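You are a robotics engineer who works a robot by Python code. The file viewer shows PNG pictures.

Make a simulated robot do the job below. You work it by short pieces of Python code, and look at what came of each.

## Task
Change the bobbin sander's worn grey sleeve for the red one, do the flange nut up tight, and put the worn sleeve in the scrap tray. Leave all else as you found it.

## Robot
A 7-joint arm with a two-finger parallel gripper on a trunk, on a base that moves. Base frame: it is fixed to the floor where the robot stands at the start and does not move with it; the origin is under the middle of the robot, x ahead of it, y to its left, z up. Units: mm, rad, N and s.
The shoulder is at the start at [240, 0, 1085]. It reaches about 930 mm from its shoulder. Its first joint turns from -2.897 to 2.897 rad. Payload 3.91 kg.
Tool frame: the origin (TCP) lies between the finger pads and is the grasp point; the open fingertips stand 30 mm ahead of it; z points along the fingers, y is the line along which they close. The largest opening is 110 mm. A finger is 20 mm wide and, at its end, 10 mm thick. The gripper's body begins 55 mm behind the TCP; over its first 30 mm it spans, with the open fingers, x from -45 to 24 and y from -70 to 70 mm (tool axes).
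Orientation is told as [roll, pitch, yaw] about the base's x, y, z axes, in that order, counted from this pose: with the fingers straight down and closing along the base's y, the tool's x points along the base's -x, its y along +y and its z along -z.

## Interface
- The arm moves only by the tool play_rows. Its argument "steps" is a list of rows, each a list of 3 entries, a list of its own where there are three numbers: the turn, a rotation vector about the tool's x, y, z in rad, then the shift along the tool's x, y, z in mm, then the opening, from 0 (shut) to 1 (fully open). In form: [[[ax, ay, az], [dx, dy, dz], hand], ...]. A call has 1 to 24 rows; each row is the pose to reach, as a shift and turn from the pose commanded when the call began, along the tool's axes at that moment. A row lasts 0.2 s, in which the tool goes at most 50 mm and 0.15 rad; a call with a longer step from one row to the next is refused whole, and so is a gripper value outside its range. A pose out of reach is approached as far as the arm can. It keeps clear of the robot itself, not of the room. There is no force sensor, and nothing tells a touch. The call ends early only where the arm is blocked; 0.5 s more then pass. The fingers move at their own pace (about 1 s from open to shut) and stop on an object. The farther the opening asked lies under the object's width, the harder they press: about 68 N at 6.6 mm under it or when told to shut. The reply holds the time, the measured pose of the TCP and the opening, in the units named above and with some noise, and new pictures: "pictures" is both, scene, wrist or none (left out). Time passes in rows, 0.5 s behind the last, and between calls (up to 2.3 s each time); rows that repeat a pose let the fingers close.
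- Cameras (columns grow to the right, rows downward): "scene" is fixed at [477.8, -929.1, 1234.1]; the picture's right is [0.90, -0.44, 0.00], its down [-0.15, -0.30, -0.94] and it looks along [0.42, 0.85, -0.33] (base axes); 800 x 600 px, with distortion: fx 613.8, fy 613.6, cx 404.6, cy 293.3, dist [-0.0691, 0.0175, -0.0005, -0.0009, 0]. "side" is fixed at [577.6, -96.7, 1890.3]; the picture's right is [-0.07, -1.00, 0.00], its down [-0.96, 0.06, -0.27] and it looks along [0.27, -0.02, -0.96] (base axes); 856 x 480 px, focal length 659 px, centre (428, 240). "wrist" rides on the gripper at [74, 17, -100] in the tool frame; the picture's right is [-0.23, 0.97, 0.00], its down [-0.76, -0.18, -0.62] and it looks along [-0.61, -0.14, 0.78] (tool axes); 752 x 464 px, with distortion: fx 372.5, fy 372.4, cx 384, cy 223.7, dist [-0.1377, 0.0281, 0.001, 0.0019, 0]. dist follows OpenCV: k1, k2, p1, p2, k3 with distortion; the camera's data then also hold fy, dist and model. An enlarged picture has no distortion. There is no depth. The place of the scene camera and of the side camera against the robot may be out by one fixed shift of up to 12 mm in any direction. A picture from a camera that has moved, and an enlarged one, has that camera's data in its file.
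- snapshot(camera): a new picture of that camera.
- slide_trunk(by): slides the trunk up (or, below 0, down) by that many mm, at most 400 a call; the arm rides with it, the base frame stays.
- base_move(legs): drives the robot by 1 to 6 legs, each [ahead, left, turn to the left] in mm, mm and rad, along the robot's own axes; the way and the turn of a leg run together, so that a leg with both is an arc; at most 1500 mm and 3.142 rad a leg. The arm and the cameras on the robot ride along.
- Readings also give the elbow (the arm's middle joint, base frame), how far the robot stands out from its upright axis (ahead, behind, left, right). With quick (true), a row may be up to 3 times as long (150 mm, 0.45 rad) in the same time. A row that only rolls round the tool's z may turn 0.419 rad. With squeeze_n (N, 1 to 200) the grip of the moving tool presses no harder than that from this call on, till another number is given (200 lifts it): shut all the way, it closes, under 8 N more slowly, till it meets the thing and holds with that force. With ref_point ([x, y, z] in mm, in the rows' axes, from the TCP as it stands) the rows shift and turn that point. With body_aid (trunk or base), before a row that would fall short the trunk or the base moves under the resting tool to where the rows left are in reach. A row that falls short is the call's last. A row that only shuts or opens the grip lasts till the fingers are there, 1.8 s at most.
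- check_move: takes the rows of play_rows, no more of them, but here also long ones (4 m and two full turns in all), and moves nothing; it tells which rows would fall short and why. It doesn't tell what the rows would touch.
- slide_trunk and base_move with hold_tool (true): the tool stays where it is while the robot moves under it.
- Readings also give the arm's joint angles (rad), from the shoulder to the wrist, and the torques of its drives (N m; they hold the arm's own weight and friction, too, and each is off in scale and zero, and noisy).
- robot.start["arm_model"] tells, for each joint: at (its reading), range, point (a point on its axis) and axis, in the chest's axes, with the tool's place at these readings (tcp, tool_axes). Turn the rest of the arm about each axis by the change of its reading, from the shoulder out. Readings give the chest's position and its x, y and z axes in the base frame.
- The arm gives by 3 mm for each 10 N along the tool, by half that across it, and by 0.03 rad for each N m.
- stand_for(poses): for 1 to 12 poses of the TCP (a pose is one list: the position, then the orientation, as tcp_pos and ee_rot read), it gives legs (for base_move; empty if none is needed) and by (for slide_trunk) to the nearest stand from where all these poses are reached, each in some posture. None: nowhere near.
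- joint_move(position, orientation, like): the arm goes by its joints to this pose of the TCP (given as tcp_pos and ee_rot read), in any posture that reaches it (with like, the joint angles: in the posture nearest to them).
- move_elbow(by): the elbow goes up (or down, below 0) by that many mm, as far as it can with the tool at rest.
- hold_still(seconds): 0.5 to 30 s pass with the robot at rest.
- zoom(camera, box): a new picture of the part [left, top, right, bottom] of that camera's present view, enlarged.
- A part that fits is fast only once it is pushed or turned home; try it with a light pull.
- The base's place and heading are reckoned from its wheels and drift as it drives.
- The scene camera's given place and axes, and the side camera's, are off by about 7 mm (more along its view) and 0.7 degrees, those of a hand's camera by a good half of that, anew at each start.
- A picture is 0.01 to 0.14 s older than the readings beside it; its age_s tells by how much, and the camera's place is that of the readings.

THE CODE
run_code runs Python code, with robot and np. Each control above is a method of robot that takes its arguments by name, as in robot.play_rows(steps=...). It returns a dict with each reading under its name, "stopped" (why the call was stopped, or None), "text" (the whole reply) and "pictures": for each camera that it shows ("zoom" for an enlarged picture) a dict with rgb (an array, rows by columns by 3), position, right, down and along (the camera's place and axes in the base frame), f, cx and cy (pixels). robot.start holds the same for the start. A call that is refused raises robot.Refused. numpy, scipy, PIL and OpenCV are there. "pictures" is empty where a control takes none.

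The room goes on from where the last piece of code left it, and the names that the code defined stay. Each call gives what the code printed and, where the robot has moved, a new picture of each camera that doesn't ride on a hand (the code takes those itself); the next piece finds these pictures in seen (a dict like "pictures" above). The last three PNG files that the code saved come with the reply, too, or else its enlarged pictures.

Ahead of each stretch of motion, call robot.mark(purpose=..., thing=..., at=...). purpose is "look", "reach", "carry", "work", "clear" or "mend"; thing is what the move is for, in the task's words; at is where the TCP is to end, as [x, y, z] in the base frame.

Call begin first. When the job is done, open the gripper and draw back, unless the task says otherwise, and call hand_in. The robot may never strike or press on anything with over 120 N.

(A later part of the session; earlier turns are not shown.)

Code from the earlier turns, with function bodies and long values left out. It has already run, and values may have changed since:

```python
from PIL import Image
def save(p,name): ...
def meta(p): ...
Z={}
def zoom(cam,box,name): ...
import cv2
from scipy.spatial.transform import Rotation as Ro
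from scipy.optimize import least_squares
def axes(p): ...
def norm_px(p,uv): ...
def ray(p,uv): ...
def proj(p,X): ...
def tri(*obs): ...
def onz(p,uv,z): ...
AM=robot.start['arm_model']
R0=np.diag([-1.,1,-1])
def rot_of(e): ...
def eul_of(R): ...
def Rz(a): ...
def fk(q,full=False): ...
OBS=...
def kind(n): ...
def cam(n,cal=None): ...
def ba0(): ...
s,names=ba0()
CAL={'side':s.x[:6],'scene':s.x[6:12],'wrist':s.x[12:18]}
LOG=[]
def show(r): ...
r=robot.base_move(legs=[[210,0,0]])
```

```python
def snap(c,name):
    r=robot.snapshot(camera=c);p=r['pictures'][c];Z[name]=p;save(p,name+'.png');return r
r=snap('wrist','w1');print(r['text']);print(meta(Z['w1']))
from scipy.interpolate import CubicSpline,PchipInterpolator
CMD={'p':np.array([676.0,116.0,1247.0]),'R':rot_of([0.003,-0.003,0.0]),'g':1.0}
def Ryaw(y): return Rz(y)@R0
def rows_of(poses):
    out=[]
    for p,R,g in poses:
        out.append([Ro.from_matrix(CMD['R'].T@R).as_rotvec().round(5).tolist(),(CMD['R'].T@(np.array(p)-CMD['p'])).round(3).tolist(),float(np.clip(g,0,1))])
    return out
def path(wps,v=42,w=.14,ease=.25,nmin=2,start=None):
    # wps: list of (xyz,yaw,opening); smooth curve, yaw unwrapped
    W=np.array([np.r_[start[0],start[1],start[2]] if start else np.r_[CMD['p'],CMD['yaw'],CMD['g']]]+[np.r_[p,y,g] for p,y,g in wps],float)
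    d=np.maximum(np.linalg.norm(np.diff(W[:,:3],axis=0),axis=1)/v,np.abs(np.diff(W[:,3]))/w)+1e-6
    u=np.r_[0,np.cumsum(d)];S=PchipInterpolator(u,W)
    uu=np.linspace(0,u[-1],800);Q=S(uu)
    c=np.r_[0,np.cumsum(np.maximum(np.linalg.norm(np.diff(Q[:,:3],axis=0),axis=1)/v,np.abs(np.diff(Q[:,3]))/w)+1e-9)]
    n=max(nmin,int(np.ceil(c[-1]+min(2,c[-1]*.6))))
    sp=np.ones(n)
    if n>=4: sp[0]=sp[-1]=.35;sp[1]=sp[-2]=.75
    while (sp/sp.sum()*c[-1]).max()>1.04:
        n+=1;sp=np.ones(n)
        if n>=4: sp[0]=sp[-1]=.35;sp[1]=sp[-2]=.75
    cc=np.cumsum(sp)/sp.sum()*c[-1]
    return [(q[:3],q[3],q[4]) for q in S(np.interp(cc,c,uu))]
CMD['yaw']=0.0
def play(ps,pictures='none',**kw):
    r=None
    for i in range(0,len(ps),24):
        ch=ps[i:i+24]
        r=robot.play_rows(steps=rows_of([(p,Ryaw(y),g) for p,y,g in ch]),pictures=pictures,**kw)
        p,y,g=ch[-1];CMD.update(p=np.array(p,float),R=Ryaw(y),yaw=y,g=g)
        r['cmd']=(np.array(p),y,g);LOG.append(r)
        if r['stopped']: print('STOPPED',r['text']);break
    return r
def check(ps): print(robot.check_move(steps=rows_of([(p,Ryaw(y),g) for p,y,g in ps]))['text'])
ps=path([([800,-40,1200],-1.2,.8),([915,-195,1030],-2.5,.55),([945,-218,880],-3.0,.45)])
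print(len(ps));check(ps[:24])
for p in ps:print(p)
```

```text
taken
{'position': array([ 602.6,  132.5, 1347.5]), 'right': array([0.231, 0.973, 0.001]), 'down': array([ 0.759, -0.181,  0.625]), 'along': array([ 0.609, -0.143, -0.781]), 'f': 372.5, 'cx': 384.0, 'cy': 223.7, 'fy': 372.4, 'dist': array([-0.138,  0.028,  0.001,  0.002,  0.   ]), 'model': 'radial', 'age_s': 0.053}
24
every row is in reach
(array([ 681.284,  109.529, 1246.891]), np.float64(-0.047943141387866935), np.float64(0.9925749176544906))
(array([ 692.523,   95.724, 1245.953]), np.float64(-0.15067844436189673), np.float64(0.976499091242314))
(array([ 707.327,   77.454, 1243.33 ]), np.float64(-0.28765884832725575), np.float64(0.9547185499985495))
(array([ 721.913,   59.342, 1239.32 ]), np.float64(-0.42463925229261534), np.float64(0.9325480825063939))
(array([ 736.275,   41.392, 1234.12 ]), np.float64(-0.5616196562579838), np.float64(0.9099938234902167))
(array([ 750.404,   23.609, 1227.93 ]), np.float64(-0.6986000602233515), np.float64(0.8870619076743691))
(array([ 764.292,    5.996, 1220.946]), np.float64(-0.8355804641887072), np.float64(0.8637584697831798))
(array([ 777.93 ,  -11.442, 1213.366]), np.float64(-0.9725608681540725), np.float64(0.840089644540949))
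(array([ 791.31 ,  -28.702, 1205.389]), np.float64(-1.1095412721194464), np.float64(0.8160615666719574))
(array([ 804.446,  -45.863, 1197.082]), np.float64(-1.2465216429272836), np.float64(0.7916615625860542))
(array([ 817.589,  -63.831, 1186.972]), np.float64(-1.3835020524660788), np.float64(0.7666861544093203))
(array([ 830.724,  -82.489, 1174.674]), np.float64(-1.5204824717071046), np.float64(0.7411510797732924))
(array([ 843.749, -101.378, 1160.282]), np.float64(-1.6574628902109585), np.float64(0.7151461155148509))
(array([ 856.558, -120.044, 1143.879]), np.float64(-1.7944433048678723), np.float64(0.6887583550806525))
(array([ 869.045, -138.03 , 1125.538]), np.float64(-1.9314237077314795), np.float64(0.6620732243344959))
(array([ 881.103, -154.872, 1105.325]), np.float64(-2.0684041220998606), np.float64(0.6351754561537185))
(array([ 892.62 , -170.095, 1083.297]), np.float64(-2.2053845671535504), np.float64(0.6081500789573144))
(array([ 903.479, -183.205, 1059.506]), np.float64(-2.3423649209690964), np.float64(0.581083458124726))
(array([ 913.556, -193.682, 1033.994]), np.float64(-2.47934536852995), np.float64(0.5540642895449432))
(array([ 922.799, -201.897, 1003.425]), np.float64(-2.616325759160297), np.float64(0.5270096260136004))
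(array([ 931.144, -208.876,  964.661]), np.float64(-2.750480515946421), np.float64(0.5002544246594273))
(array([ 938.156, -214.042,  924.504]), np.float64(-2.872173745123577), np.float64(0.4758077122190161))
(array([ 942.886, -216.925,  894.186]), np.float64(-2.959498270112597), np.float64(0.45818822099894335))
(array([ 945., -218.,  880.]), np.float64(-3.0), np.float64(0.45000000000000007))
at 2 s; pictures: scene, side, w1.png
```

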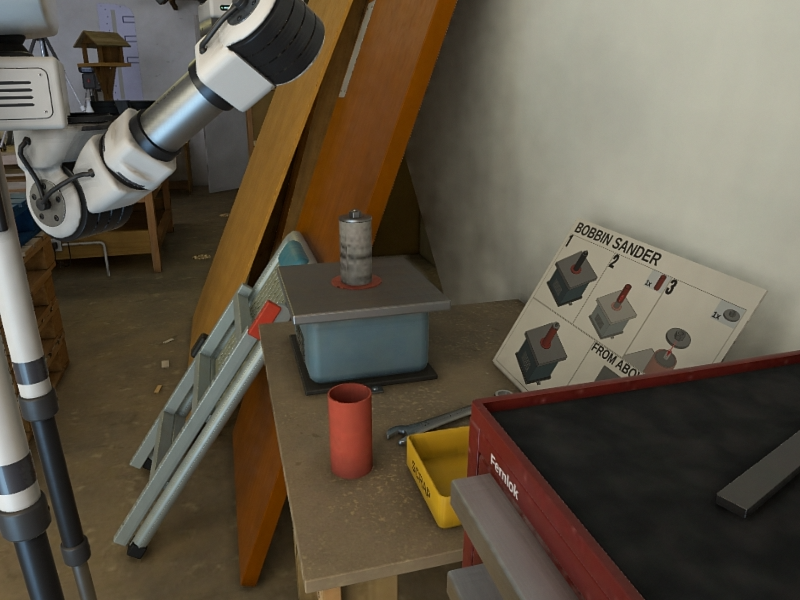

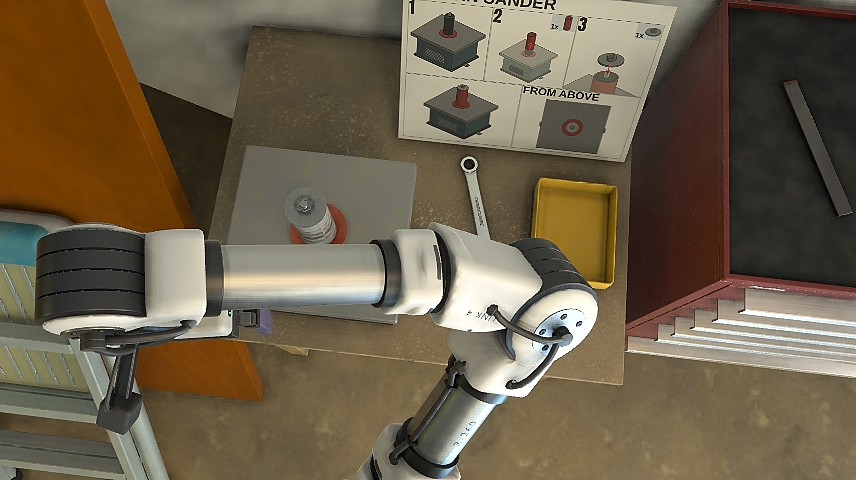

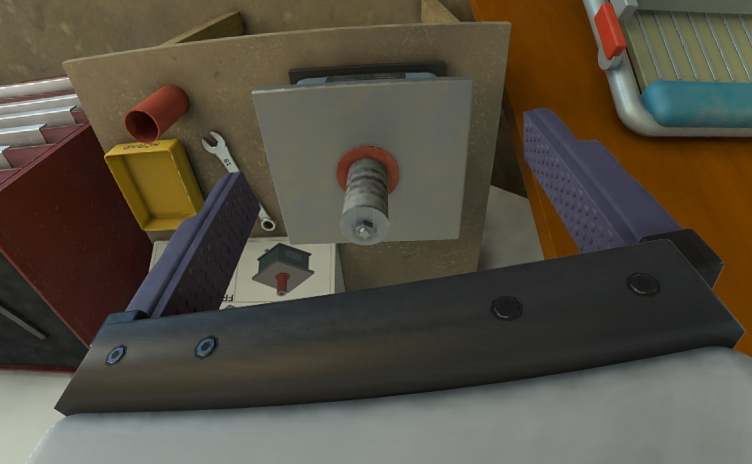

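```python
zoom('wrist',[235,65,485,250],'w1a');zoom('wrist',[50,50,290,240],'w1b');zoom('wrist',[315,190,415,252],'w1c')
```

```text
w1a {'position': array([ 602.6,  132.5, 1347.5]), 'right': array([0.231, 0.973, 0.001]), 'down': array([ 0.759, -0.181,  0.625]), 'along': array([ 0.609, -0.143, -0.781]), 'f': 879.6, 'cx': 438.1, 'cy': 395.1, 'age_s': 0.053} (459, 752, 3)
w1b {'position': array([ 602.6,  132.5, 1347.5]), 'right': array([0.231, 0.973, 0.001]), 'down': array([ 0.759, -0.181,  0.625]), 'along': array([ 0.609, -0.143, -0.781]), 'f': 772.5, 'cx': 879.6, 'cy': 421.4, 'age_s': 0.053} (459, 752, 3)
w1c {'position': array([ 602.6,  132.5, 1347.5]), 'right': array([0.231, 0.973, 0.001]), 'down': array([ 0.759, -0.181,  0.625]), 'along': array([ 0.609, -0.143, -0.781]), 'f': 2738.9, 'cx': 517.5, 'cy': 249.4, 'age_s': 0.053} (459, 752, 3)
at 2 s; pictures: w1a.png, w1b.png, w1c.png
```

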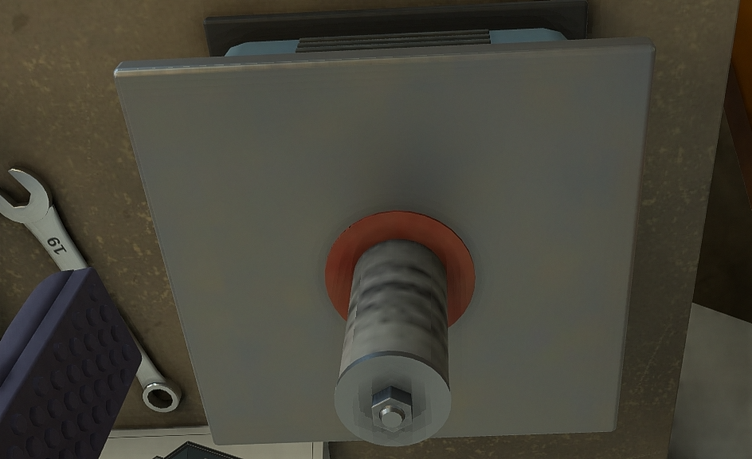

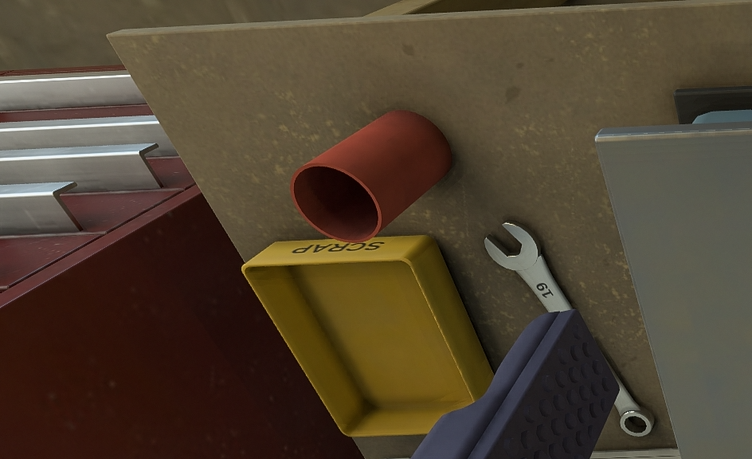

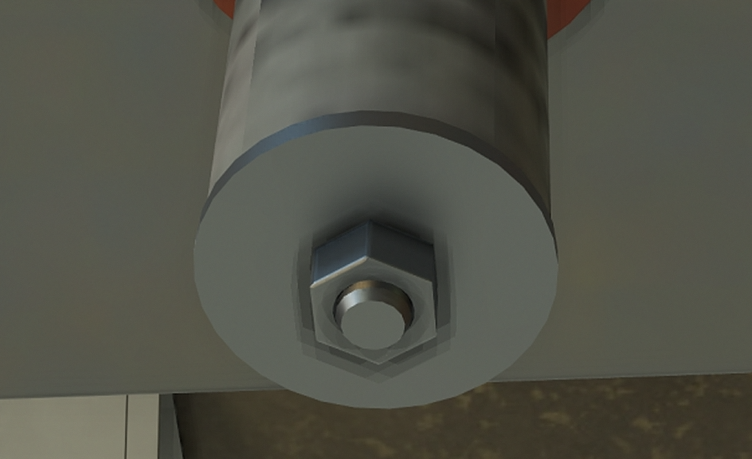

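```python
OBS['stud'].append(('w1c',(373,325)));OBS['flange'].append(('w1c',(375.5,267)))
OBS['tFR'].append(('w1a',(115,73)));OBS['tFL'].append(('w1a',(654,48)));OBS['tBR'].append(('w1a',(215,445)));OBS['tBL'].append(('w1a',(615,430)))
OBS['redring'].append(('w1a',(400,273)));OBS['ring'].append(('w1a',(160,398)));OBS['tipL'].append(('w1b',(503,225)));OBS['tipR'].append(('w1b',(485,239)))
OBS['redtop'].append(('w1b',(336,202)));OBS['bFR'].append(('w1b',(107,35)))
s,names=ba0();print(s.cost,s.x[:18].reshape(3,6))
PT=dict(zip(names,s.x[18:].reshape(-1,3)))
for k in names:print(k,PT[k])
CAL={'side':s.x[:6],'scene':s.x[6:12],'wrist':s.x[12:18]}
ps=path([([800,-40,1200],-1.2,.8),([915,-195,1030],-2.5,.55),([945,-218,860],-3.0,.42)])
print(len(ps))
robot.mark(purpose='reach',thing='spanner',at=[945,-218,860])
r=play(ps);show(r)
snap('wrist','w2');print(meta(Z['w2']))
```

```text
47.30745468236469 [[ 3.039  8.078  4.386  0.006 -0.006 -0.008]
 [-8.744  1.703  0.976 -0.003 -0.012  0.   ]
 [ 0.678  4.704  2.304  0.002  0.002 -0.003]]
stud [ 870.467   46.05  1024.332]
flange [ 870.423   46.029 1010.489]
redring [870.381  46.119 892.13 ]
tFR [718.99  -65.702 891.125]
tBR [ 970.517 -114.533  891.695]
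tFL [771.042 205.371 890.985]
tBL [1024.198  157.178  891.011]
redtop [ 727.081 -269.765  854.645]
ring [1017.037 -212.874  756.424]
tipL [ 799.219 -232.574  750.404]
tipR [ 807.323 -252.939  750.013]
jawL [ 818.438 -226.187  750.742]
bFL [746.749 297.183 742.403]
bFR [ 605.878 -437.075  742.406]
bolt [844.29  -89.592 749.725]
trayFL [ 797.795 -298.471  787.333]
trayFR [ 772.091 -431.317  788.317]
25
{'stopped': None, 't': 7.8, 'tcp_pos': [944.0, -219.9, 859.9], 'ee_rot': [-0.003, -0.003, -3.004], 'gripper_width': 47.2, 'joint angles': [1.213, 1.716, -1.761, 1.641, -1.433, 1.375, 0.26], 'joint torques': [0.63, 16.19, 7.67, -1.11, -0.03, -0.05, 0.17], 'elbow': [605.8, -323.9, 1132.2], 'chest position': [348.1, -2.0, 1086.5]}
{'position': array([1019.5, -227.3,  961.8]), 'right': array([-0.092, -0.996, -0.002]), 'down': array([-0.776,  0.07 ,  0.627]), 'along': array([-0.624,  0.059, -0.779]), 'f': 372.5, 'cx': 384.0, 'cy': 223.7, 'fy': 372.4, 'dist': array([-0.138,  0.028,  0.001,  0.002,  0.   ]), 'model': 'radial', 'age_s': 0.039}
at 8 s; pictures: scene, side, w2.png
```

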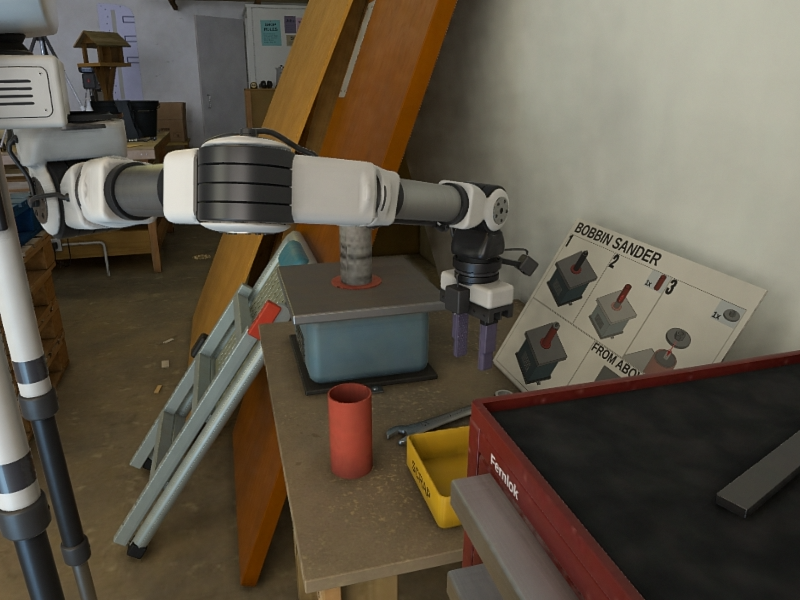

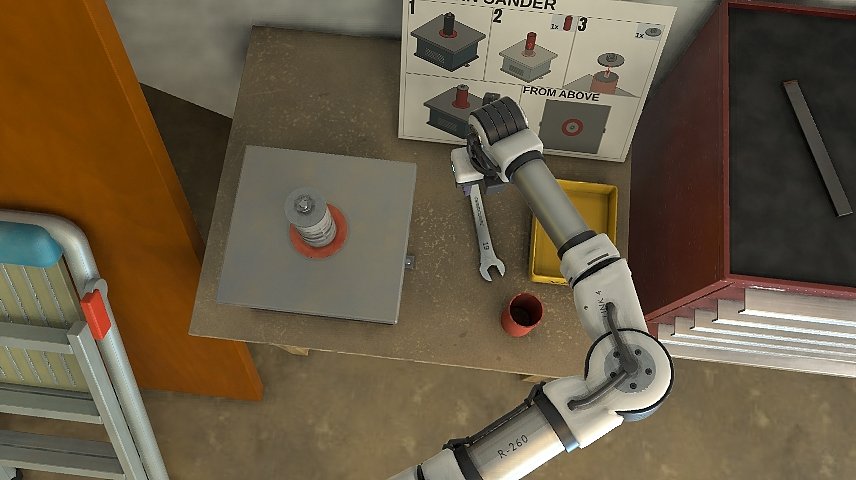

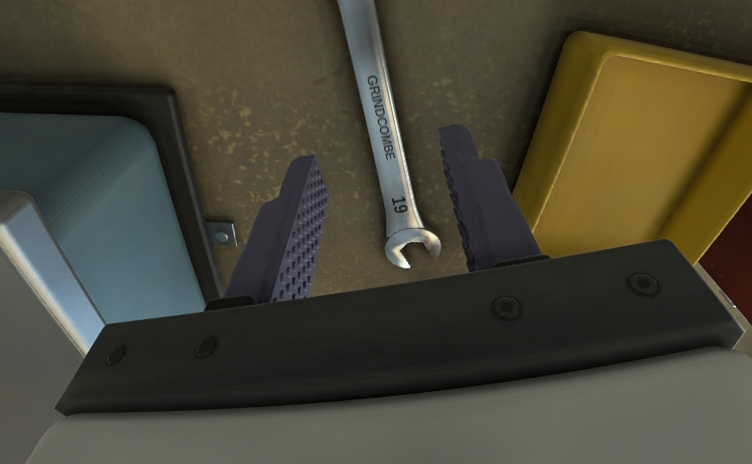

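```python
def avgcam(n=8):
    P=[];A=[]
    for i in range(n):
        p=robot.snapshot(camera='wrist')['pictures']['wrist'];P.append(p['position']);A.append([p['right'],p['down'],p['along']])
    return np.array(P),np.array(A)
P,A=avgcam();print(P,A[:,0])
zoom('wrist',[280,110,520,280],'w2a');zoom('scene',[410,270,550,385],'c1');zoom('wrist',[0,60,300,280],'w2b')
```

```text
[[1019.5 -227.3  961.8]
 [1019.5 -227.3  961.8]
 [1019.5 -227.3  961.8]
 [1019.5 -227.3  961.8]
 [1019.5 -227.3  961.8]
 [1019.5 -227.3  961.8]
 [1019.5 -227.3  961.8]
 [1019.5 -227.3  961.8]] [[-0.092 -0.996 -0.002]
 [-0.092 -0.996 -0.002]
 [-0.092 -0.996 -0.002]
 [-0.092 -0.996 -0.002]
 [-0.092 -0.996 -0.002]
 [-0.092 -0.996 -0.002]
 [-0.092 -0.996 -0.002]
 [-0.092 -0.996 -0.002]]
w2a {'position': array([1019.5, -227.3,  961.8]), 'right': array([-0.092, -0.996, -0.002]), 'down': array([-0.776,  0.07 ,  0.627]), 'along': array([-0.624,  0.059, -0.779]), 'f': 977.5, 'cx': 332.3, 'cy': 308.0, 'age_s': 0.039} (459, 752, 3)
c1 {'position': array([ 477.8, -929.1, 1234.1]), 'right': array([ 0.896, -0.444,  0.   ]), 'down': array([-0.146, -0.295, -0.944]), 'along': array([ 0.42 ,  0.846, -0.329]), 'f': 3193.3, 'cx': 5.3, 'cy': 121.5, 'age_s': 0.03} (602, 800, 3)
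w2b {'position': array([1019.5, -227.3,  961.8]), 'right': array([-0.092, -0.996, -0.002]), 'down': array([-0.776,  0.07 ,  0.627]), 'along': array([-0.624,  0.059, -0.779]), 'f': 652.9, 'cx': 838.0, 'cy': 344.0, 'age_s': 0.039} (459, 752, 3)
at 8 s; pictures: w2a.png, c1.png, w2b.png
```

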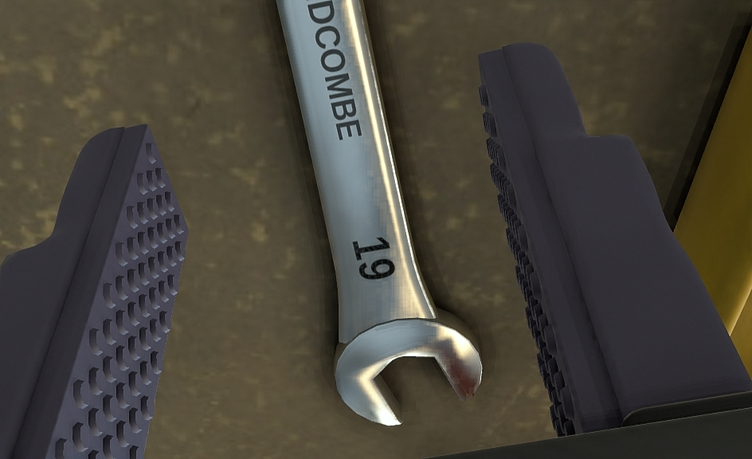

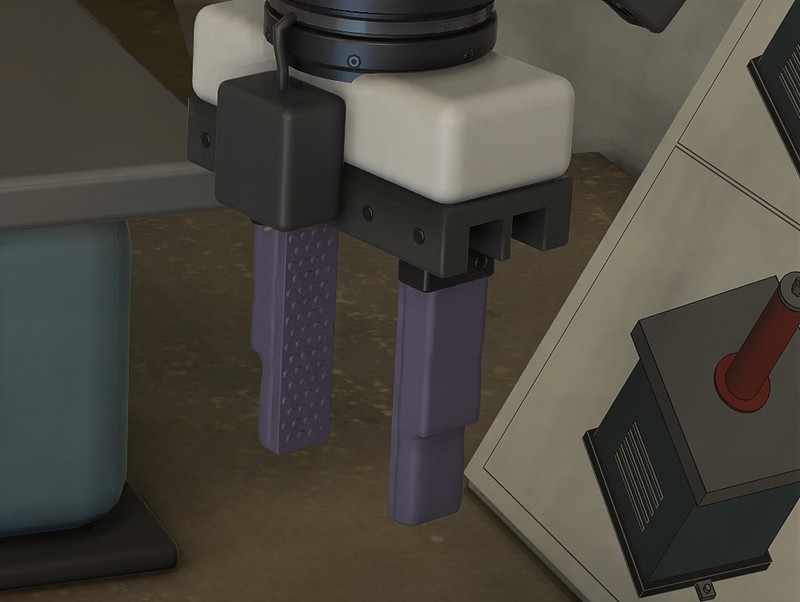

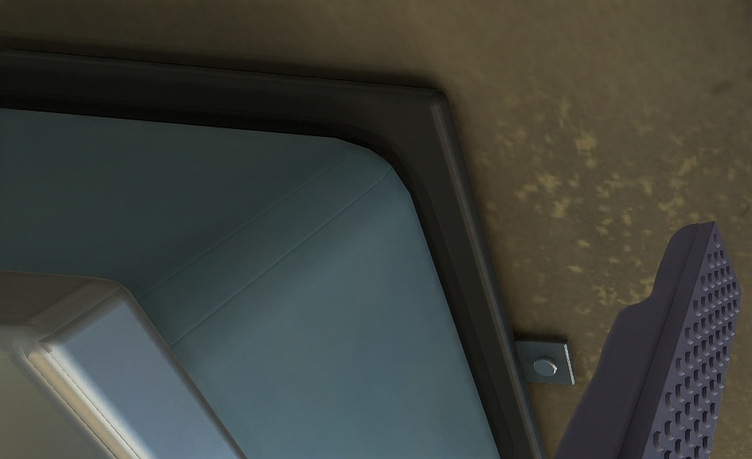

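```python
POSE={}
def addpose(name,r,wimg=None,loose=False):
    POSE[name]={'p':np.array(r['tcp_pos'],float),'R':rot_of(r['ee_rot']),'w':r['gripper_width'],'wimg':wimg,'loose':loose}
addpose('0',robot.start,'w0',True);addpose('1',LOG[0],'w1');addpose('2',LOG[-1],'w2')
IMGPOSE={'w0':'0','w0a':'0','w0b':'0','w0c':'0','w1':'1','w1a':'1','w1b':'1','w1c':'1','w2':'2','w2a':'2','w2b':'2','c1':'2'}
hp=[];hR=[]
for k,P in POSE.items():
    c=Z[P['wimg']];hp.append(P['R'].T@(c['position']-P['p']));hR.append(axes(c)@P['R'])
print(np.array(hp));print(Ro.from_matrix(hR).as_rotvec())
HEp=np.array([74,17,-100.3]);HEA=Ro.from_matrix(hR).mean().as_matrix();print(HEA)
OBS['tipL'].append(('w2a',(401,424)));OBS['bolt'].append(('w2b',(544,367)));OBS['jawL'].append(('w2a',(372,379)))
OBS['n1']=[('b2',(385,58)),('b5',(418,231)),('w2a',(385,238))]
OBS['baseBR']=[('w2b',(441,92)),('c1',(175,548)),('a4',(623,484))]
# finger corners: (image,uv,sx,sy)
FOBS=[('w2a',(148,124),1,-1),('w2a',(188,229),-1,-1),('w2a',(478,54),1,1),('w0b',(437,114),1,-1),('w0b',(485,203),-1,-1),('w0c',(178,86),1,1),('w0c',(177,200),-1,1),
('c1',(279,454),-1,-1),('c1',(328,441),1,-1),('c1',(388,515),-1,1)]
def fcam(n,c):
    p=dict(Z[n]);A=axes(p);p['position']=np.array(p['position'])+A.T@c[:3]
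    p['right'],p['down'],p['along']=Ro.from_rotvec(c[3:]).as_matrix()@A;return p
def wcam(n,c,tp,tR):
    p=dict(Z[n]);p['position']=tp+tR@(HEp+HEA.T@c[:3])
    p['right'],p['down'],p['along']=Ro.from_rotvec(c[3:]).as_matrix()@HEA@tR.T;return p
FIT={}
def ba(verbose=True):
    names=list(OBS);pn=list(POSE)
    X0=np.array([PT[k] if k in PT else tri(*OBS[k])[0] for k in names])
    def unpack(x):
        cal={'side':x[:6],'scene':x[6:12],'wrist':x[12:18]};fg=x[18:21]
        dp=x[21:21+6*len(pn)].reshape(-1,6);X=dict(zip(names,x[21+6*len(pn):].reshape(-1,3)))
        T={k:(POSE[k]['p']+d[:3],Ro.from_rotvec(d[3:]).as_matrix()@POSE[k]['R']) for k,d in zip(pn,dp)}
        return cal,fg,dp,X,T
    def f(x,lab=None):
        cal,fg,dp,X,T=unpack(x);r=[];cs={}
        def C(n):
            if n not in cs: cs[n]=wcam(n,cal['wrist'],*T[IMGPOSE[n]]) if kind(n)=='wrist' else fcam(n,cal[kind(n)])
            return cs[n]
        for k in names:
            for n,uv in OBS[k]:
                e=(proj(C(n),X[k])-uv);r+=list(e/max(1.3,Z[n]['f']/2000))
                if lab is not None: lab.append((k,n,e.round(1)))
        for n,uv,sx,sy in FOBS:
            k=IMGPOSE[n];tp,tR=T[k]
            e=proj(C(n),tp+tR@np.array([sx*(10+fg[0]),sy*(POSE[k]['w']/2+fg[1]),30+fg[2]]))-uv;r+=list(e/2.5)
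            if lab is not None: lab.append(('F',n,e.round(1)))
        r+=list(fg/np.array([.5,.7,.5]))
        for k,s in(('side',1),('scene',1),('wrist',.55)):
            r+=list(cal[k][:3]/(s*np.array([6,6,8])))+list(cal[k][3:]/(s*.008))
        for k in pn:
            P=POSE[k];tp,tR=T[k];sp=np.array([3,3,.8]) if P['loose'] else .7;sr=np.array([.003,.003,.006]) if P['loose'] else .003
            r+=list((tp-P['p'])/sp)+list(Ro.from_matrix(tR@P['R'].T).as_rotvec()/sr)
            if P['wimg']:
                c=Z[P['wimg']];r+=list((tp+tR@HEp-c['position'])/(sp*1.3))+list(Ro.from_matrix(tR@HEA.T@axes(c)).as_rotvec()/sr)
        for g in(['tFR','tBR','tFL','tBL'],['bFL','bFR']):
            for k in g[1:]: r.append((X[k][2]-X[g[0]][2])/.4)
        for k in('stud','flange'): r+=list((X[k]-X['redring'])[:2]/.2)
        return np.array(r)
    s=least_squares(f,np.r_[np.zeros(21+6*len(pn)),X0.ravel()],x_scale='jac',loss='soft_l1',f_scale=1.5)
    cal,fg,dp,X,T=unpack(s.x);FIT.update(cal=cal,fg=fg,T=T);PT.update(X)
    if verbose:
        lab=[];f(s.x,lab);print('cost',s.cost,cal,fg);print(dp)
        print([l for l in lab if np.abs(l[2]).max()>3])
        for k in names:print(k,X[k])
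def cam(n):
    return wcam(n,FIT['cal']['wrist'],*FIT['T'][IMGPOSE[n]]) if kind(n)=='wrist' else fcam(n,FIT['cal'][kind(n)])
ba()
```

```text
[[  73.063   16.851 -101.37 ]
 [  73.098   16.902 -100.769]
 [  73.465   17.379 -102.173]]
[[ 0.476  0.605 -1.727]
 [ 0.476  0.605 -1.726]
 [ 0.479  0.604 -1.723]]
[[-0.23   0.973  0.001]
 [-0.761 -0.179 -0.624]
 [-0.607 -0.144  0.782]]
cost 55.94707297201766 {'side': array([ 1.625,  8.963,  8.383,  0.007, -0.004, -0.   ]), 'scene': array([-4.4  ,  2.835,  4.6  , -0.002, -0.006,  0.002]), 'wrist': array([ 1.675,  1.917,  4.4  , -0.   , -0.002,  0.005])} [-0.501  0.442 -0.073]
[[ 0.034 -1.342  0.729  0.    -0.001 -0.004]
 [ 0.318  0.054  0.083  0.     0.001 -0.001]
 [-0.116 -0.287  0.509  0.001 -0.     0.003]]
[('redring', 'w1a', array([0.5, 4.6])), ('n1', 'b5', array([19.9,  5.4])), ('n1', 'w2a', array([-1.8,  3.3])), ('baseBR', 'w2b', array([-1.6,  3.3])), ('F', 'c1', array([-3.2, -0.4]))]
stud [ 869.246   49.873 1019.952]
flange [ 869.193   49.847 1006.075]
redring [869.188  49.886 888.452]
tFR [718.538 -63.277 886.874]
tBR [ 970.481 -109.842  887.222]
tFL [768.29  208.201 886.777]
tBL [1021.7    162.164  886.7  ]
redtop [ 728.054 -267.024  850.775]
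ring [1017.67  -208.097  751.917]
tipL [ 799.49  -229.567  746.641]
tipR [ 808.138 -249.515  745.615]
jawL [ 818.916 -222.348  746.643]
bFL [743.381 299.751 738.189]
bFR [ 608.14  -435.827  738.241]
bolt [843.701 -85.703 745.958]
trayFL [ 799.068 -295.184  783.212]
trayFR [ 774.213 -428.258  784.275]
n1 [ 869.359 -227.769  749.133]
baseBR [958.005 -94.2   746.499]
at 8 s; pictures: none, as the robot has not moved
```

```python
OBS.pop('n1');PT.pop('n1');ba(False)
from PIL import ImageDraw
def rect(n,c,z,size=(100,60),sc=8,yaw=0,grid=10,camera=None):
    # top view: u along direction yaw (right), v to its left (up)
    W,H=int(size[0]*sc),int(size[1]*sc)
    u=(np.arange(W)-W/2)/sc;v=-(np.arange(H)-H/2)/sc;U,V=np.meshgrid(u,v)
    X=np.stack([c[0]+U*np.cos(yaw)-V*np.sin(yaw),c[1]+U*np.sin(yaw)+V*np.cos(yaw),np.full_like(U,z)],-1)
    uv=proj(camera or cam(n),X).astype(np.float32)
    im=cv2.remap(Z[n]['rgb'],uv[...,0],uv[...,1],cv2.INTER_CUBIC)
    im=np.clip(im.astype(float)*1.4,0,255).astype(np.uint8)
    if grid:
        for g in np.arange(-300,301,grid):
            for h in np.arange(-300,301,grid):
                x=int(W/2+g*sc);y=int(H/2-h*sc)
                if 0<=x<W and 0<=y<H: cv2.drawMarker(im,(x,y),(255,0,0) if g==0 or h==0 else (0,255,255),cv2.MARKER_CROSS,5 if (g or h) else 15,1)
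    return im
c=(915,-222);yw=0.135
a=rect('a2',c,745.5,(270,60),4,yw);b=rect('w2',c,745.5,(270,60),4,yw)
Image.fromarray(np.vstack([a,b])).save('r1.png')
a=rect('a1',PT['stud'],1016.3,(40,40),12);b=rect('w1c',PT['stud'],1016.3,(40,40),12)
Image.fromarray(np.hstack([a,b])).save('r2.png')
a=rect('b2',(818,-236),746.5,(50,50),10,yw);b=rect('w2a',(818,-236),746.5,(50,50),10,yw)
Image.fromarray(np.hstack([a,b])).save('r3.png')
```

```text
at 8 s; pictures: r1.png, r2.png, r3.png
```

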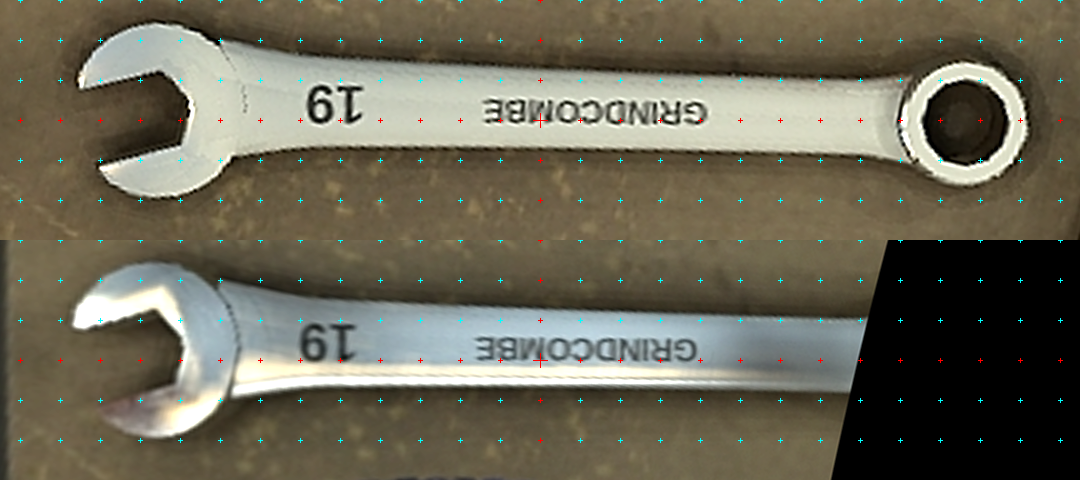

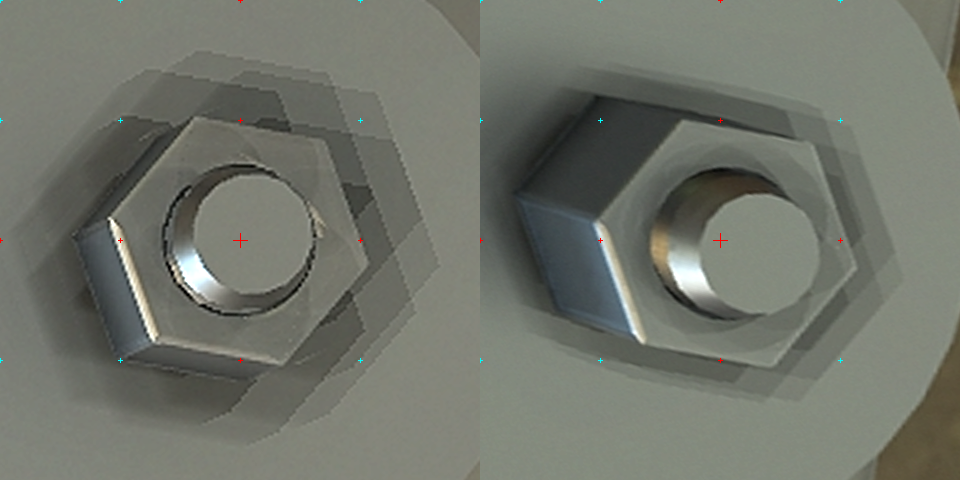

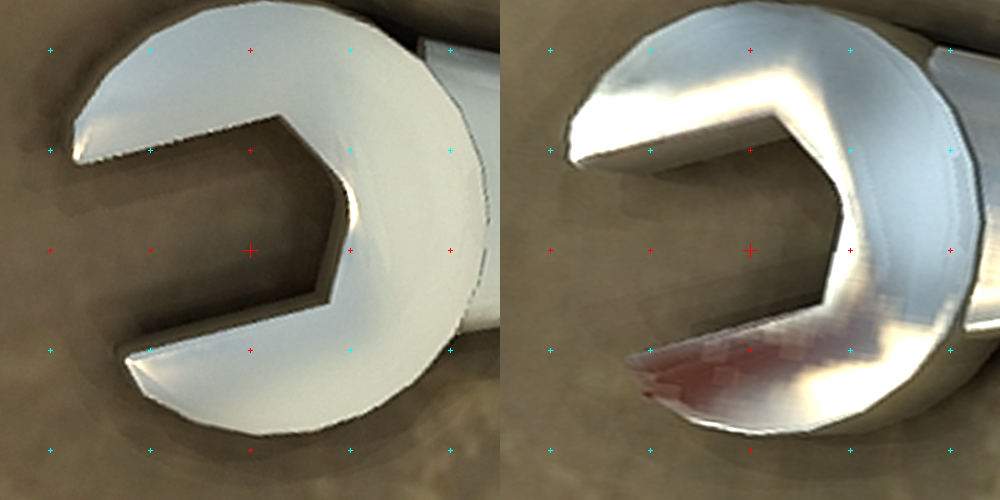

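```python
CMD['p']=FIT['T']['2'][0].copy();CMD['yaw']=-3.002;CMD['R']=rot_of([-0.002,-0.002,-3.002])
SPG=np.array([945.3,-215.1,769.3]);SPY=0.111-np.pi
robot.mark(purpose='reach',thing='spanner',at=SPG.tolist())
r=play(path([([945.3,-215.1,800],SPY,.36),(SPG,SPY,.33)],v=25));show(r)
snap('wrist','w3');addpose('3',r,'w3');IMGPOSE['w3']='3'
zoom('scene',[420,350,520,430],'c2');IMGPOSE['c2']='3';zoom('wrist',[280,70,500,260],'w3a');IMGPOSE['w3a']='3'
```

```text
{'stopped': None, 't': 9.2, 'tcp_pos': [943.5, -213.9, 769.7], 'ee_rot': [0.001, -0.001, -3.033], 'gripper_width': 36.9, 'joint angles': [1.176, 1.599, -1.885, 1.604, -1.553, 1.257, 0.312], 'joint torques': [0.2, 15.58, 7.11, -0.96, -0.17, -0.18, 0.18], 'elbow': [616.1, -320.2, 1087.2], 'chest position': [348.1, -2.1, 1086.6]}
c2 {'position': array([ 477.8, -929.1, 1234.1]), 'right': array([ 0.896, -0.444,  0.   ]), 'down': array([-0.146, -0.295, -0.944]), 'along': array([ 0.42 ,  0.846, -0.329]), 'f': 4567.7, 'cx': -89.8, 'cy': -422.7, 'age_s': 0.047} (602, 800, 3)
w3a {'position': array([1020. , -225.2,  871.7]), 'right': array([-0.122, -0.993,  0.001]), 'down': array([-0.776,  0.096,  0.623]), 'along': array([-0.618,  0.076, -0.782]), 'f': 869.7, 'cx': 361.8, 'cy': 372.9, 'age_s': 0.055} (459, 752, 3)
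at 9 s; pictures: scene, side, w3.png, c2.png, w3a.png
```

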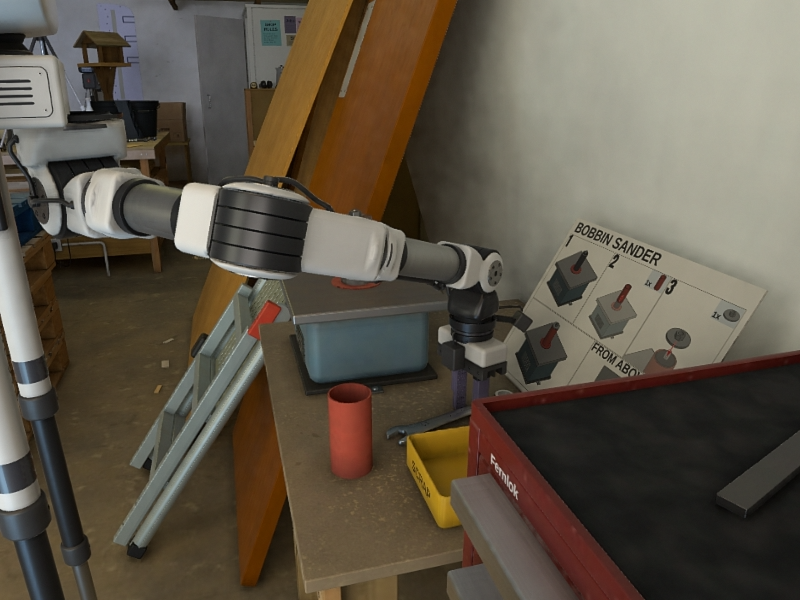

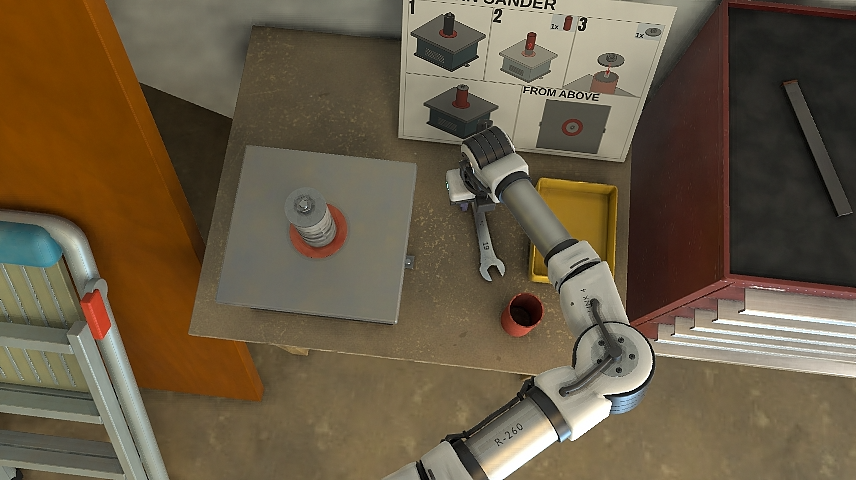

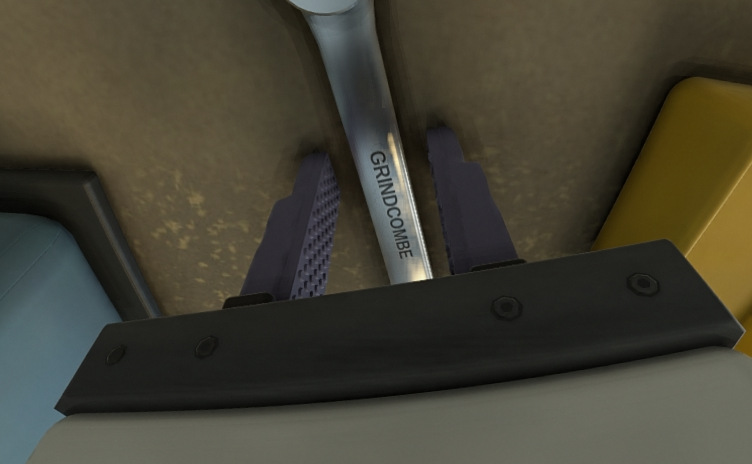

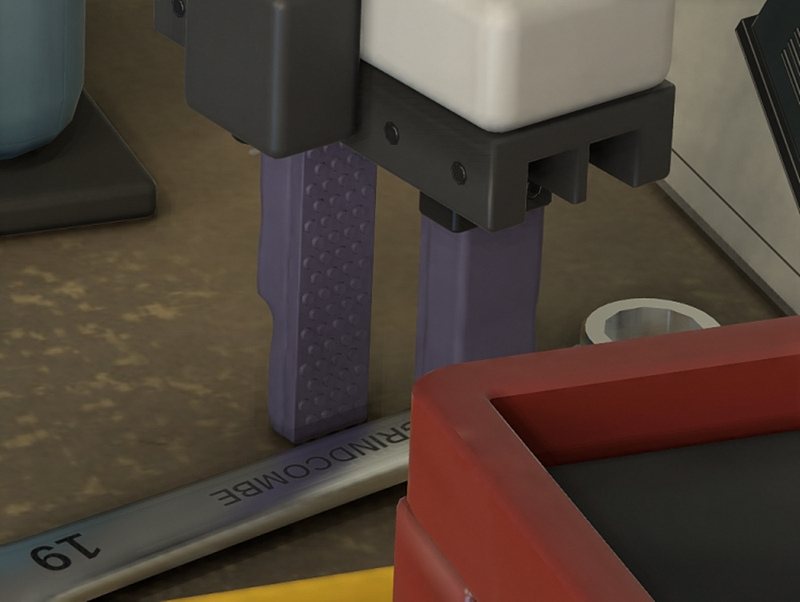

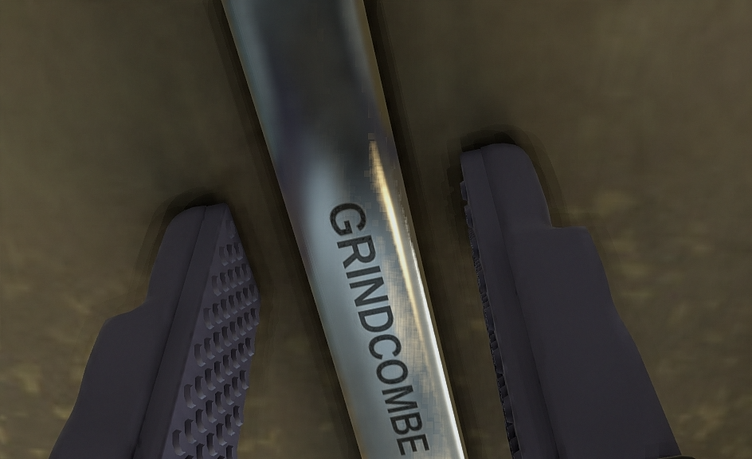

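```python
FOBS+=[('c2',(294,443),-1,-1),('c2',(367,422),1,-1),('w3a',(228,204),1,-1),('w3a',(260,298),-1,-1),('w3a',(461,152),1,1)]
OBS['baseBR']+=[('w3',(93,174))]
ba()
def sweep(n1,n2,c,size,zs,yaw=0,sc=3):
    out=[]
    for z in zs:
        ims=[]
        for n in(n1,n2):
            g=rect(n,c,z,size,sc,yaw,0).astype(np.float32).mean(2);g=cv2.GaussianBlur(g,(0,0),1.5)-cv2.GaussianBlur(g,(0,0),8);ims.append(g)
        m=12;res=cv2.matchTemplate(ims[0],ims[1][m:-m,m:-m],cv2.TM_CCOEFF_NORMED);_,mx,_,loc=cv2.minMaxLoc(res)
        out.append((z,round(float(res[m,m]),2),round(mx,2),(np.array(loc)-m)/sc))
    return out
for o in sweep('w3','c2',(905,-150),(50,40),np.arange(734,744,1.)):print(o)
for o in sweep('w3a','c2',(922,-218),(40,16),np.arange(744,752,1.),0.111,sc=5):print(o)
print(FIT['T']['3'][0])
```

```text
cost 50.14903173229878 {'side': array([ 1.836,  8.39 ,  7.491,  0.008, -0.003,  0.   ]), 'scene': array([-4.374,  2.539,  5.235, -0.002, -0.005,  0.002]), 'wrist': array([ 1.584,  2.273,  2.939, -0.001, -0.003,  0.006])} [-0.4    0.846 -0.055]
[[ 0.139 -1.388  0.704  0.    -0.001 -0.004]
 [ 0.344  0.079 -0.025  0.     0.001 -0.001]
 [-0.36  -0.184  0.918  0.    -0.     0.003]
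 [ 0.659 -1.102  0.419  0.001 -0.001  0.   ]]
[('stud', 'b4', array([-1.5, -3.6])), ('redring', 'w1a', array([0.5, 4.8])), ('baseBR', 'c1', array([2.4, 4.9])), ('F', 'c2', array([-2.1, -4.4]))]
stud [ 868.601   50.144 1020.773]
flange [ 868.545   50.12  1006.88 ]
redring [868.531  50.165 889.274]
tFR [717.854 -63.092 887.758]
tBR [ 969.681 -109.466  888.073]
tFL [767.484 208.526 887.679]
tBL [1020.805  162.547  887.571]
redtop [ 727.415 -266.813  851.693]
ring [1016.743 -207.602  752.745]
tipL [ 798.822 -229.378  747.422]
tipR [ 807.356 -249.146  746.582]
jawL [ 818.295 -222.098  747.361]
bFL [742.411 300.04  739.347]
bFR [ 607.449 -435.512  739.399]
bolt [843.141 -84.97  746.48 ]
trayFL [ 798.346 -294.821  784.121]
trayFR [ 773.529 -427.861  785.2  ]
baseBR [958.019 -92.892 745.617]
(np.float64(734.0), -0.01, 0.09, array([ 2.667, -1.   ]))
(np.float64(735.0), -0.01, 0.1, array([-4.   ,  3.667]))
(np.float64(736.0), -0.04, 0.08, array([-4.   ,  2.333]))
(np.float64(737.0), -0.01, 0.14, array([-4.   ,  1.333]))
(np.float64(738.0), 0.05, 0.15, array([-2.667,  0.333]))
(np.float64(739.0), 0.08, 0.14, array([-1.   , -0.667]))
(np.float64(740.0), 0.03, 0.15, array([ 0.333, -1.667]))
(np.float64(741.0), -0.07, 0.18, array([ 2.   , -2.667]))
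(np.float64(742.0), -0.06, 0.21, array([ 3.667, -3.667]))
(np.float64(743.0), -0.0, 0.11, array([-3.667, -0.333]))
(np.float64(744.0), 0.13, 0.15, array([2.2, 0. ]))
(np.float64(745.0), 0.03, 0.18, array([0.2, 2.4]))
(np.float64(746.0), -0.05, 0.41, array([2., 2.]))
(np.float64(747.0), 0.04, 0.85, array([-2.2,  1. ]))
(np.float64(748.0), 0.66, 0.8, array([-0.4, -0.2]))
(np.float64(749.0), -0.18, 0.75, array([ 1.4, -1.4]))
(np.float64(750.0), 0.07, 0.39, array([-2.4, -2.4]))
(np.float64(751.0), -0.1, 0.21, array([-1. , -1.8]))
[ 944.159 -215.002  770.119]
at 9 s; pictures: none, as the robot has not moved
```

```python
robot.mark(purpose='reach',thing='spanner',at=SPG.tolist())
r=play([(SPG,SPY,0.0)]);show(r)
snap('wrist','w4');addpose('4',r,'w4');IMGPOSE['w4']='4'
zoom('side',[440,235,545,295],'d1')
a=rect('b2',(818,-236),747,(50,50),10,yw);b=rect('d1',(818,-236),747,(50,50),10,yw)
Image.fromarray(np.hstack([a,b])).save('r3.png')
```

```text
{'stopped': None, 't': 10.2, 'tcp_pos': [943.7, -213.7, 769.8], 'ee_rot': [0.003, 0.001, -3.033], 'gripper_width': 18.4, 'joint angles': [1.176, 1.599, -1.885, 1.606, -1.555, 1.255, 0.312], 'joint torques': [0.67, 14.8, 6.43, -0.84, -0.04, -0.12, 0.19], 'elbow': [616.1, -320.2, 1087.2], 'chest position': [348.0, -2.0, 1086.5]}
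d1 {'position': array([ 577.5,  -96.7, 1890.3]), 'right': array([-0.067, -0.998,  0.   ]), 'down': array([-0.961,  0.064, -0.271]), 'along': array([ 0.27 , -0.018, -0.963]), 'f': 5275.2, 'cx': -88.0, 'cy': 40.0, 'age_s': 0.051} (480, 856, 3)
at 10 s; pictures: scene, side, w4.png, d1.png, r3.png
```

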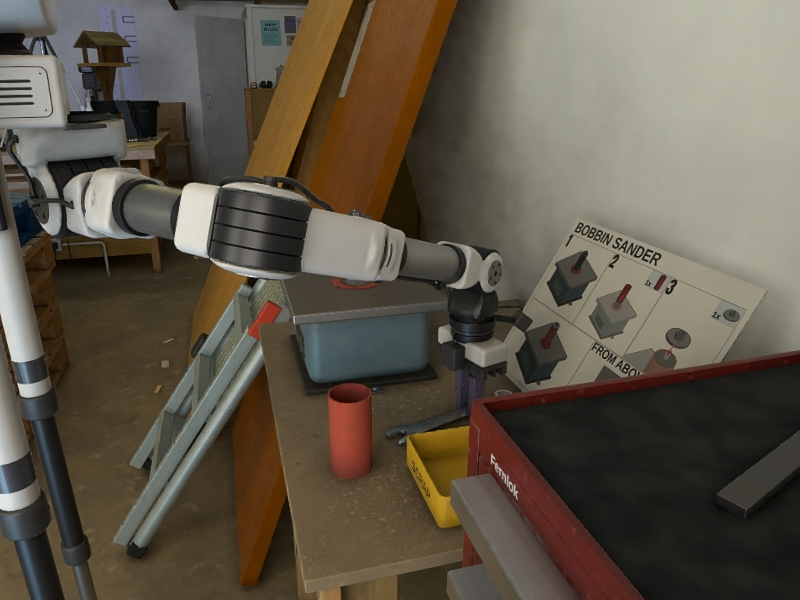

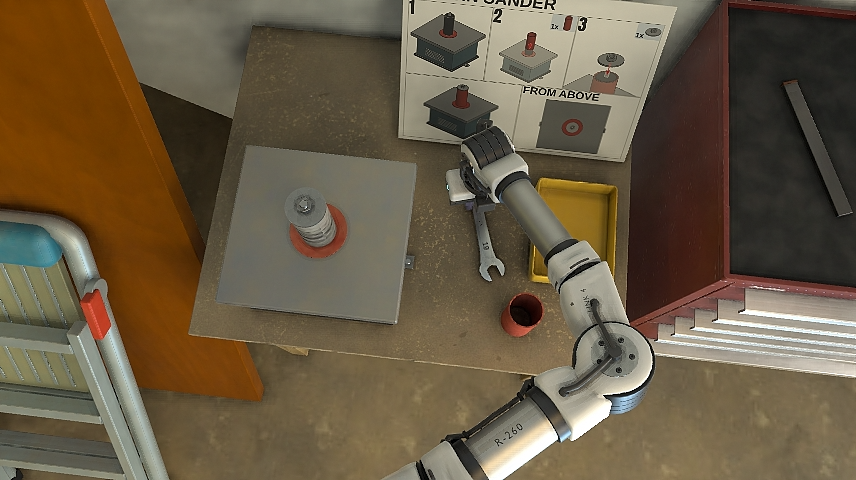

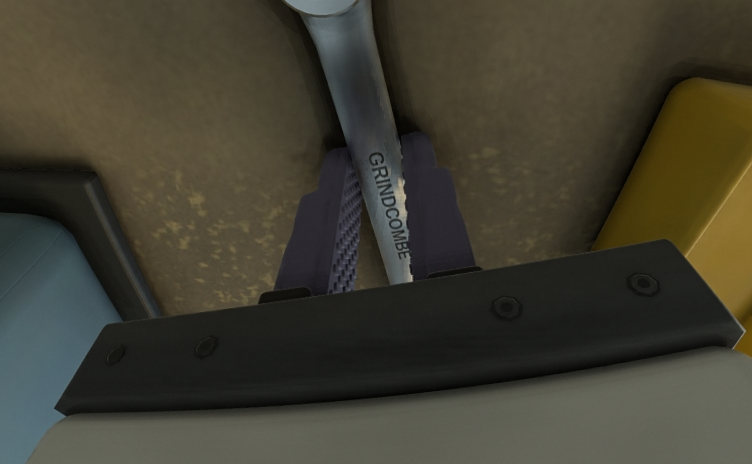

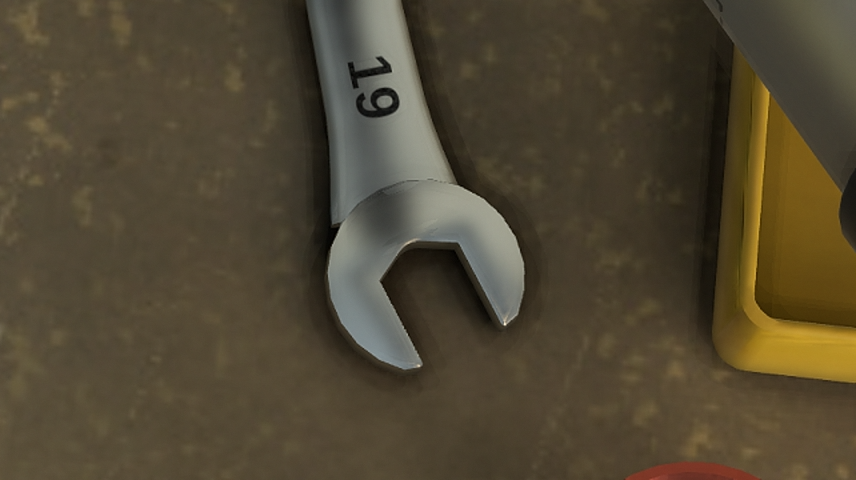

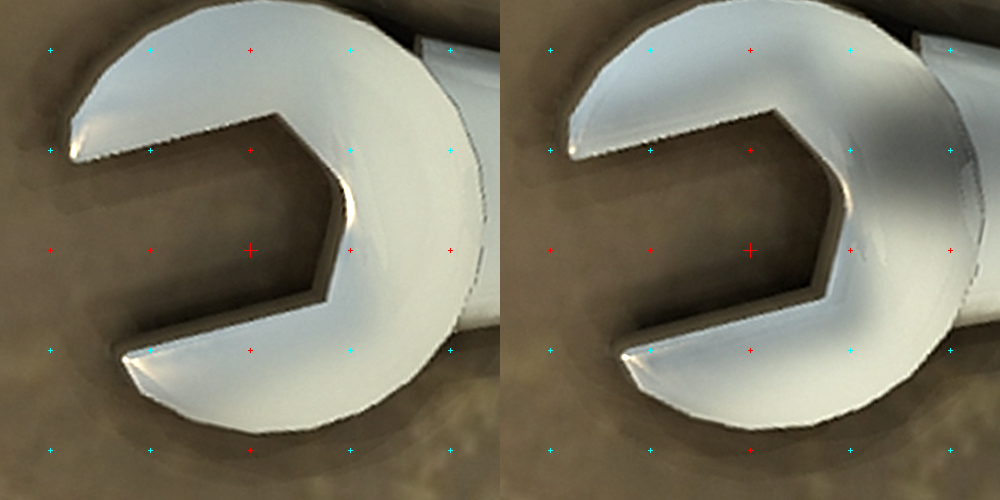

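```python
NUT=PT['stud'][:2].copy()
SEAT=np.array([-130.2,-3.7]);JOFF=np.radians(16.05)
def dirv(a): return np.array([np.cos(a),np.sin(a)])
def sp_pose(phi,back,z,lat=0,off=(0,0)):
    # phi: jaw direction (mouth to throat); returns TCP pos, yaw
    th=phi-JOFF;s=NUT+back*dirv(phi)+lat*dirv(phi+np.pi/2)+np.array(off)
    return np.r_[s-Rz(th)[:2,:2]@SEAT,z],th-np.pi
PHI=np.radians(-9.7)
p,y=sp_pose(PHI,32,1042);print(p,y)
ps=path([([945.3,-215.1,830],SPY,0),([985,-170,1010],-3.2,0),([1017,-65,1062],-3.5,0),(p,y,0)],v=40)
print(len(ps));check(ps)
robot.mark(purpose='carry',thing='spanner',at=p.tolist())
r=play(ps);show(r)
zoom('side',[250,150,393,230],'e1');zoom('scene',[325,185,425,260],'e2');snap('wrist','w5')
```

```text
[1019.022   -8.48  1042.   ] -3.591014935978333
13
every row is in reach
{'stopped': None, 't': 13.6, 'tcp_pos': [1019.2, -7.0, 1042.2], 'ee_rot': [0.007, 0.002, 2.694], 'gripper_width': 18.4, 'joint angles': [0.745, 1.953, -1.587, 1.41, -1.194, 1.621, 1.117], 'joint torques': [0.75, 16.52, 7.53, -2.69, 0.03, -0.06, 0.19], 'elbow': [717.8, -201.9, 1218.1], 'chest position': [349.0, -0.2, 1082.9]}
e1 {'position': array([ 577.5,  -96.7, 1890.3]), 'right': array([-0.067, -0.998,  0.   ]), 'down': array([-0.961,  0.064, -0.271]), 'along': array([ 0.27 , -0.018, -0.963]), 'f': 3947.1, 'cx': 1065.5, 'cy': 539.3, 'age_s': 0.05} (480, 856, 3)
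e2 {'position': array([ 477.8, -929.1, 1234.1]), 'right': array([ 0.896, -0.444,  0.   ]), 'down': array([-0.146, -0.295, -0.944]), 'along': array([ 0.42 ,  0.846, -0.329]), 'f': 4897.8, 'cx': 636.8, 'cy': 867.3, 'age_s': 0.046} (602, 800, 3)
at 14 s; pictures: scene, side, e1.png, e2.png, w5.png
```

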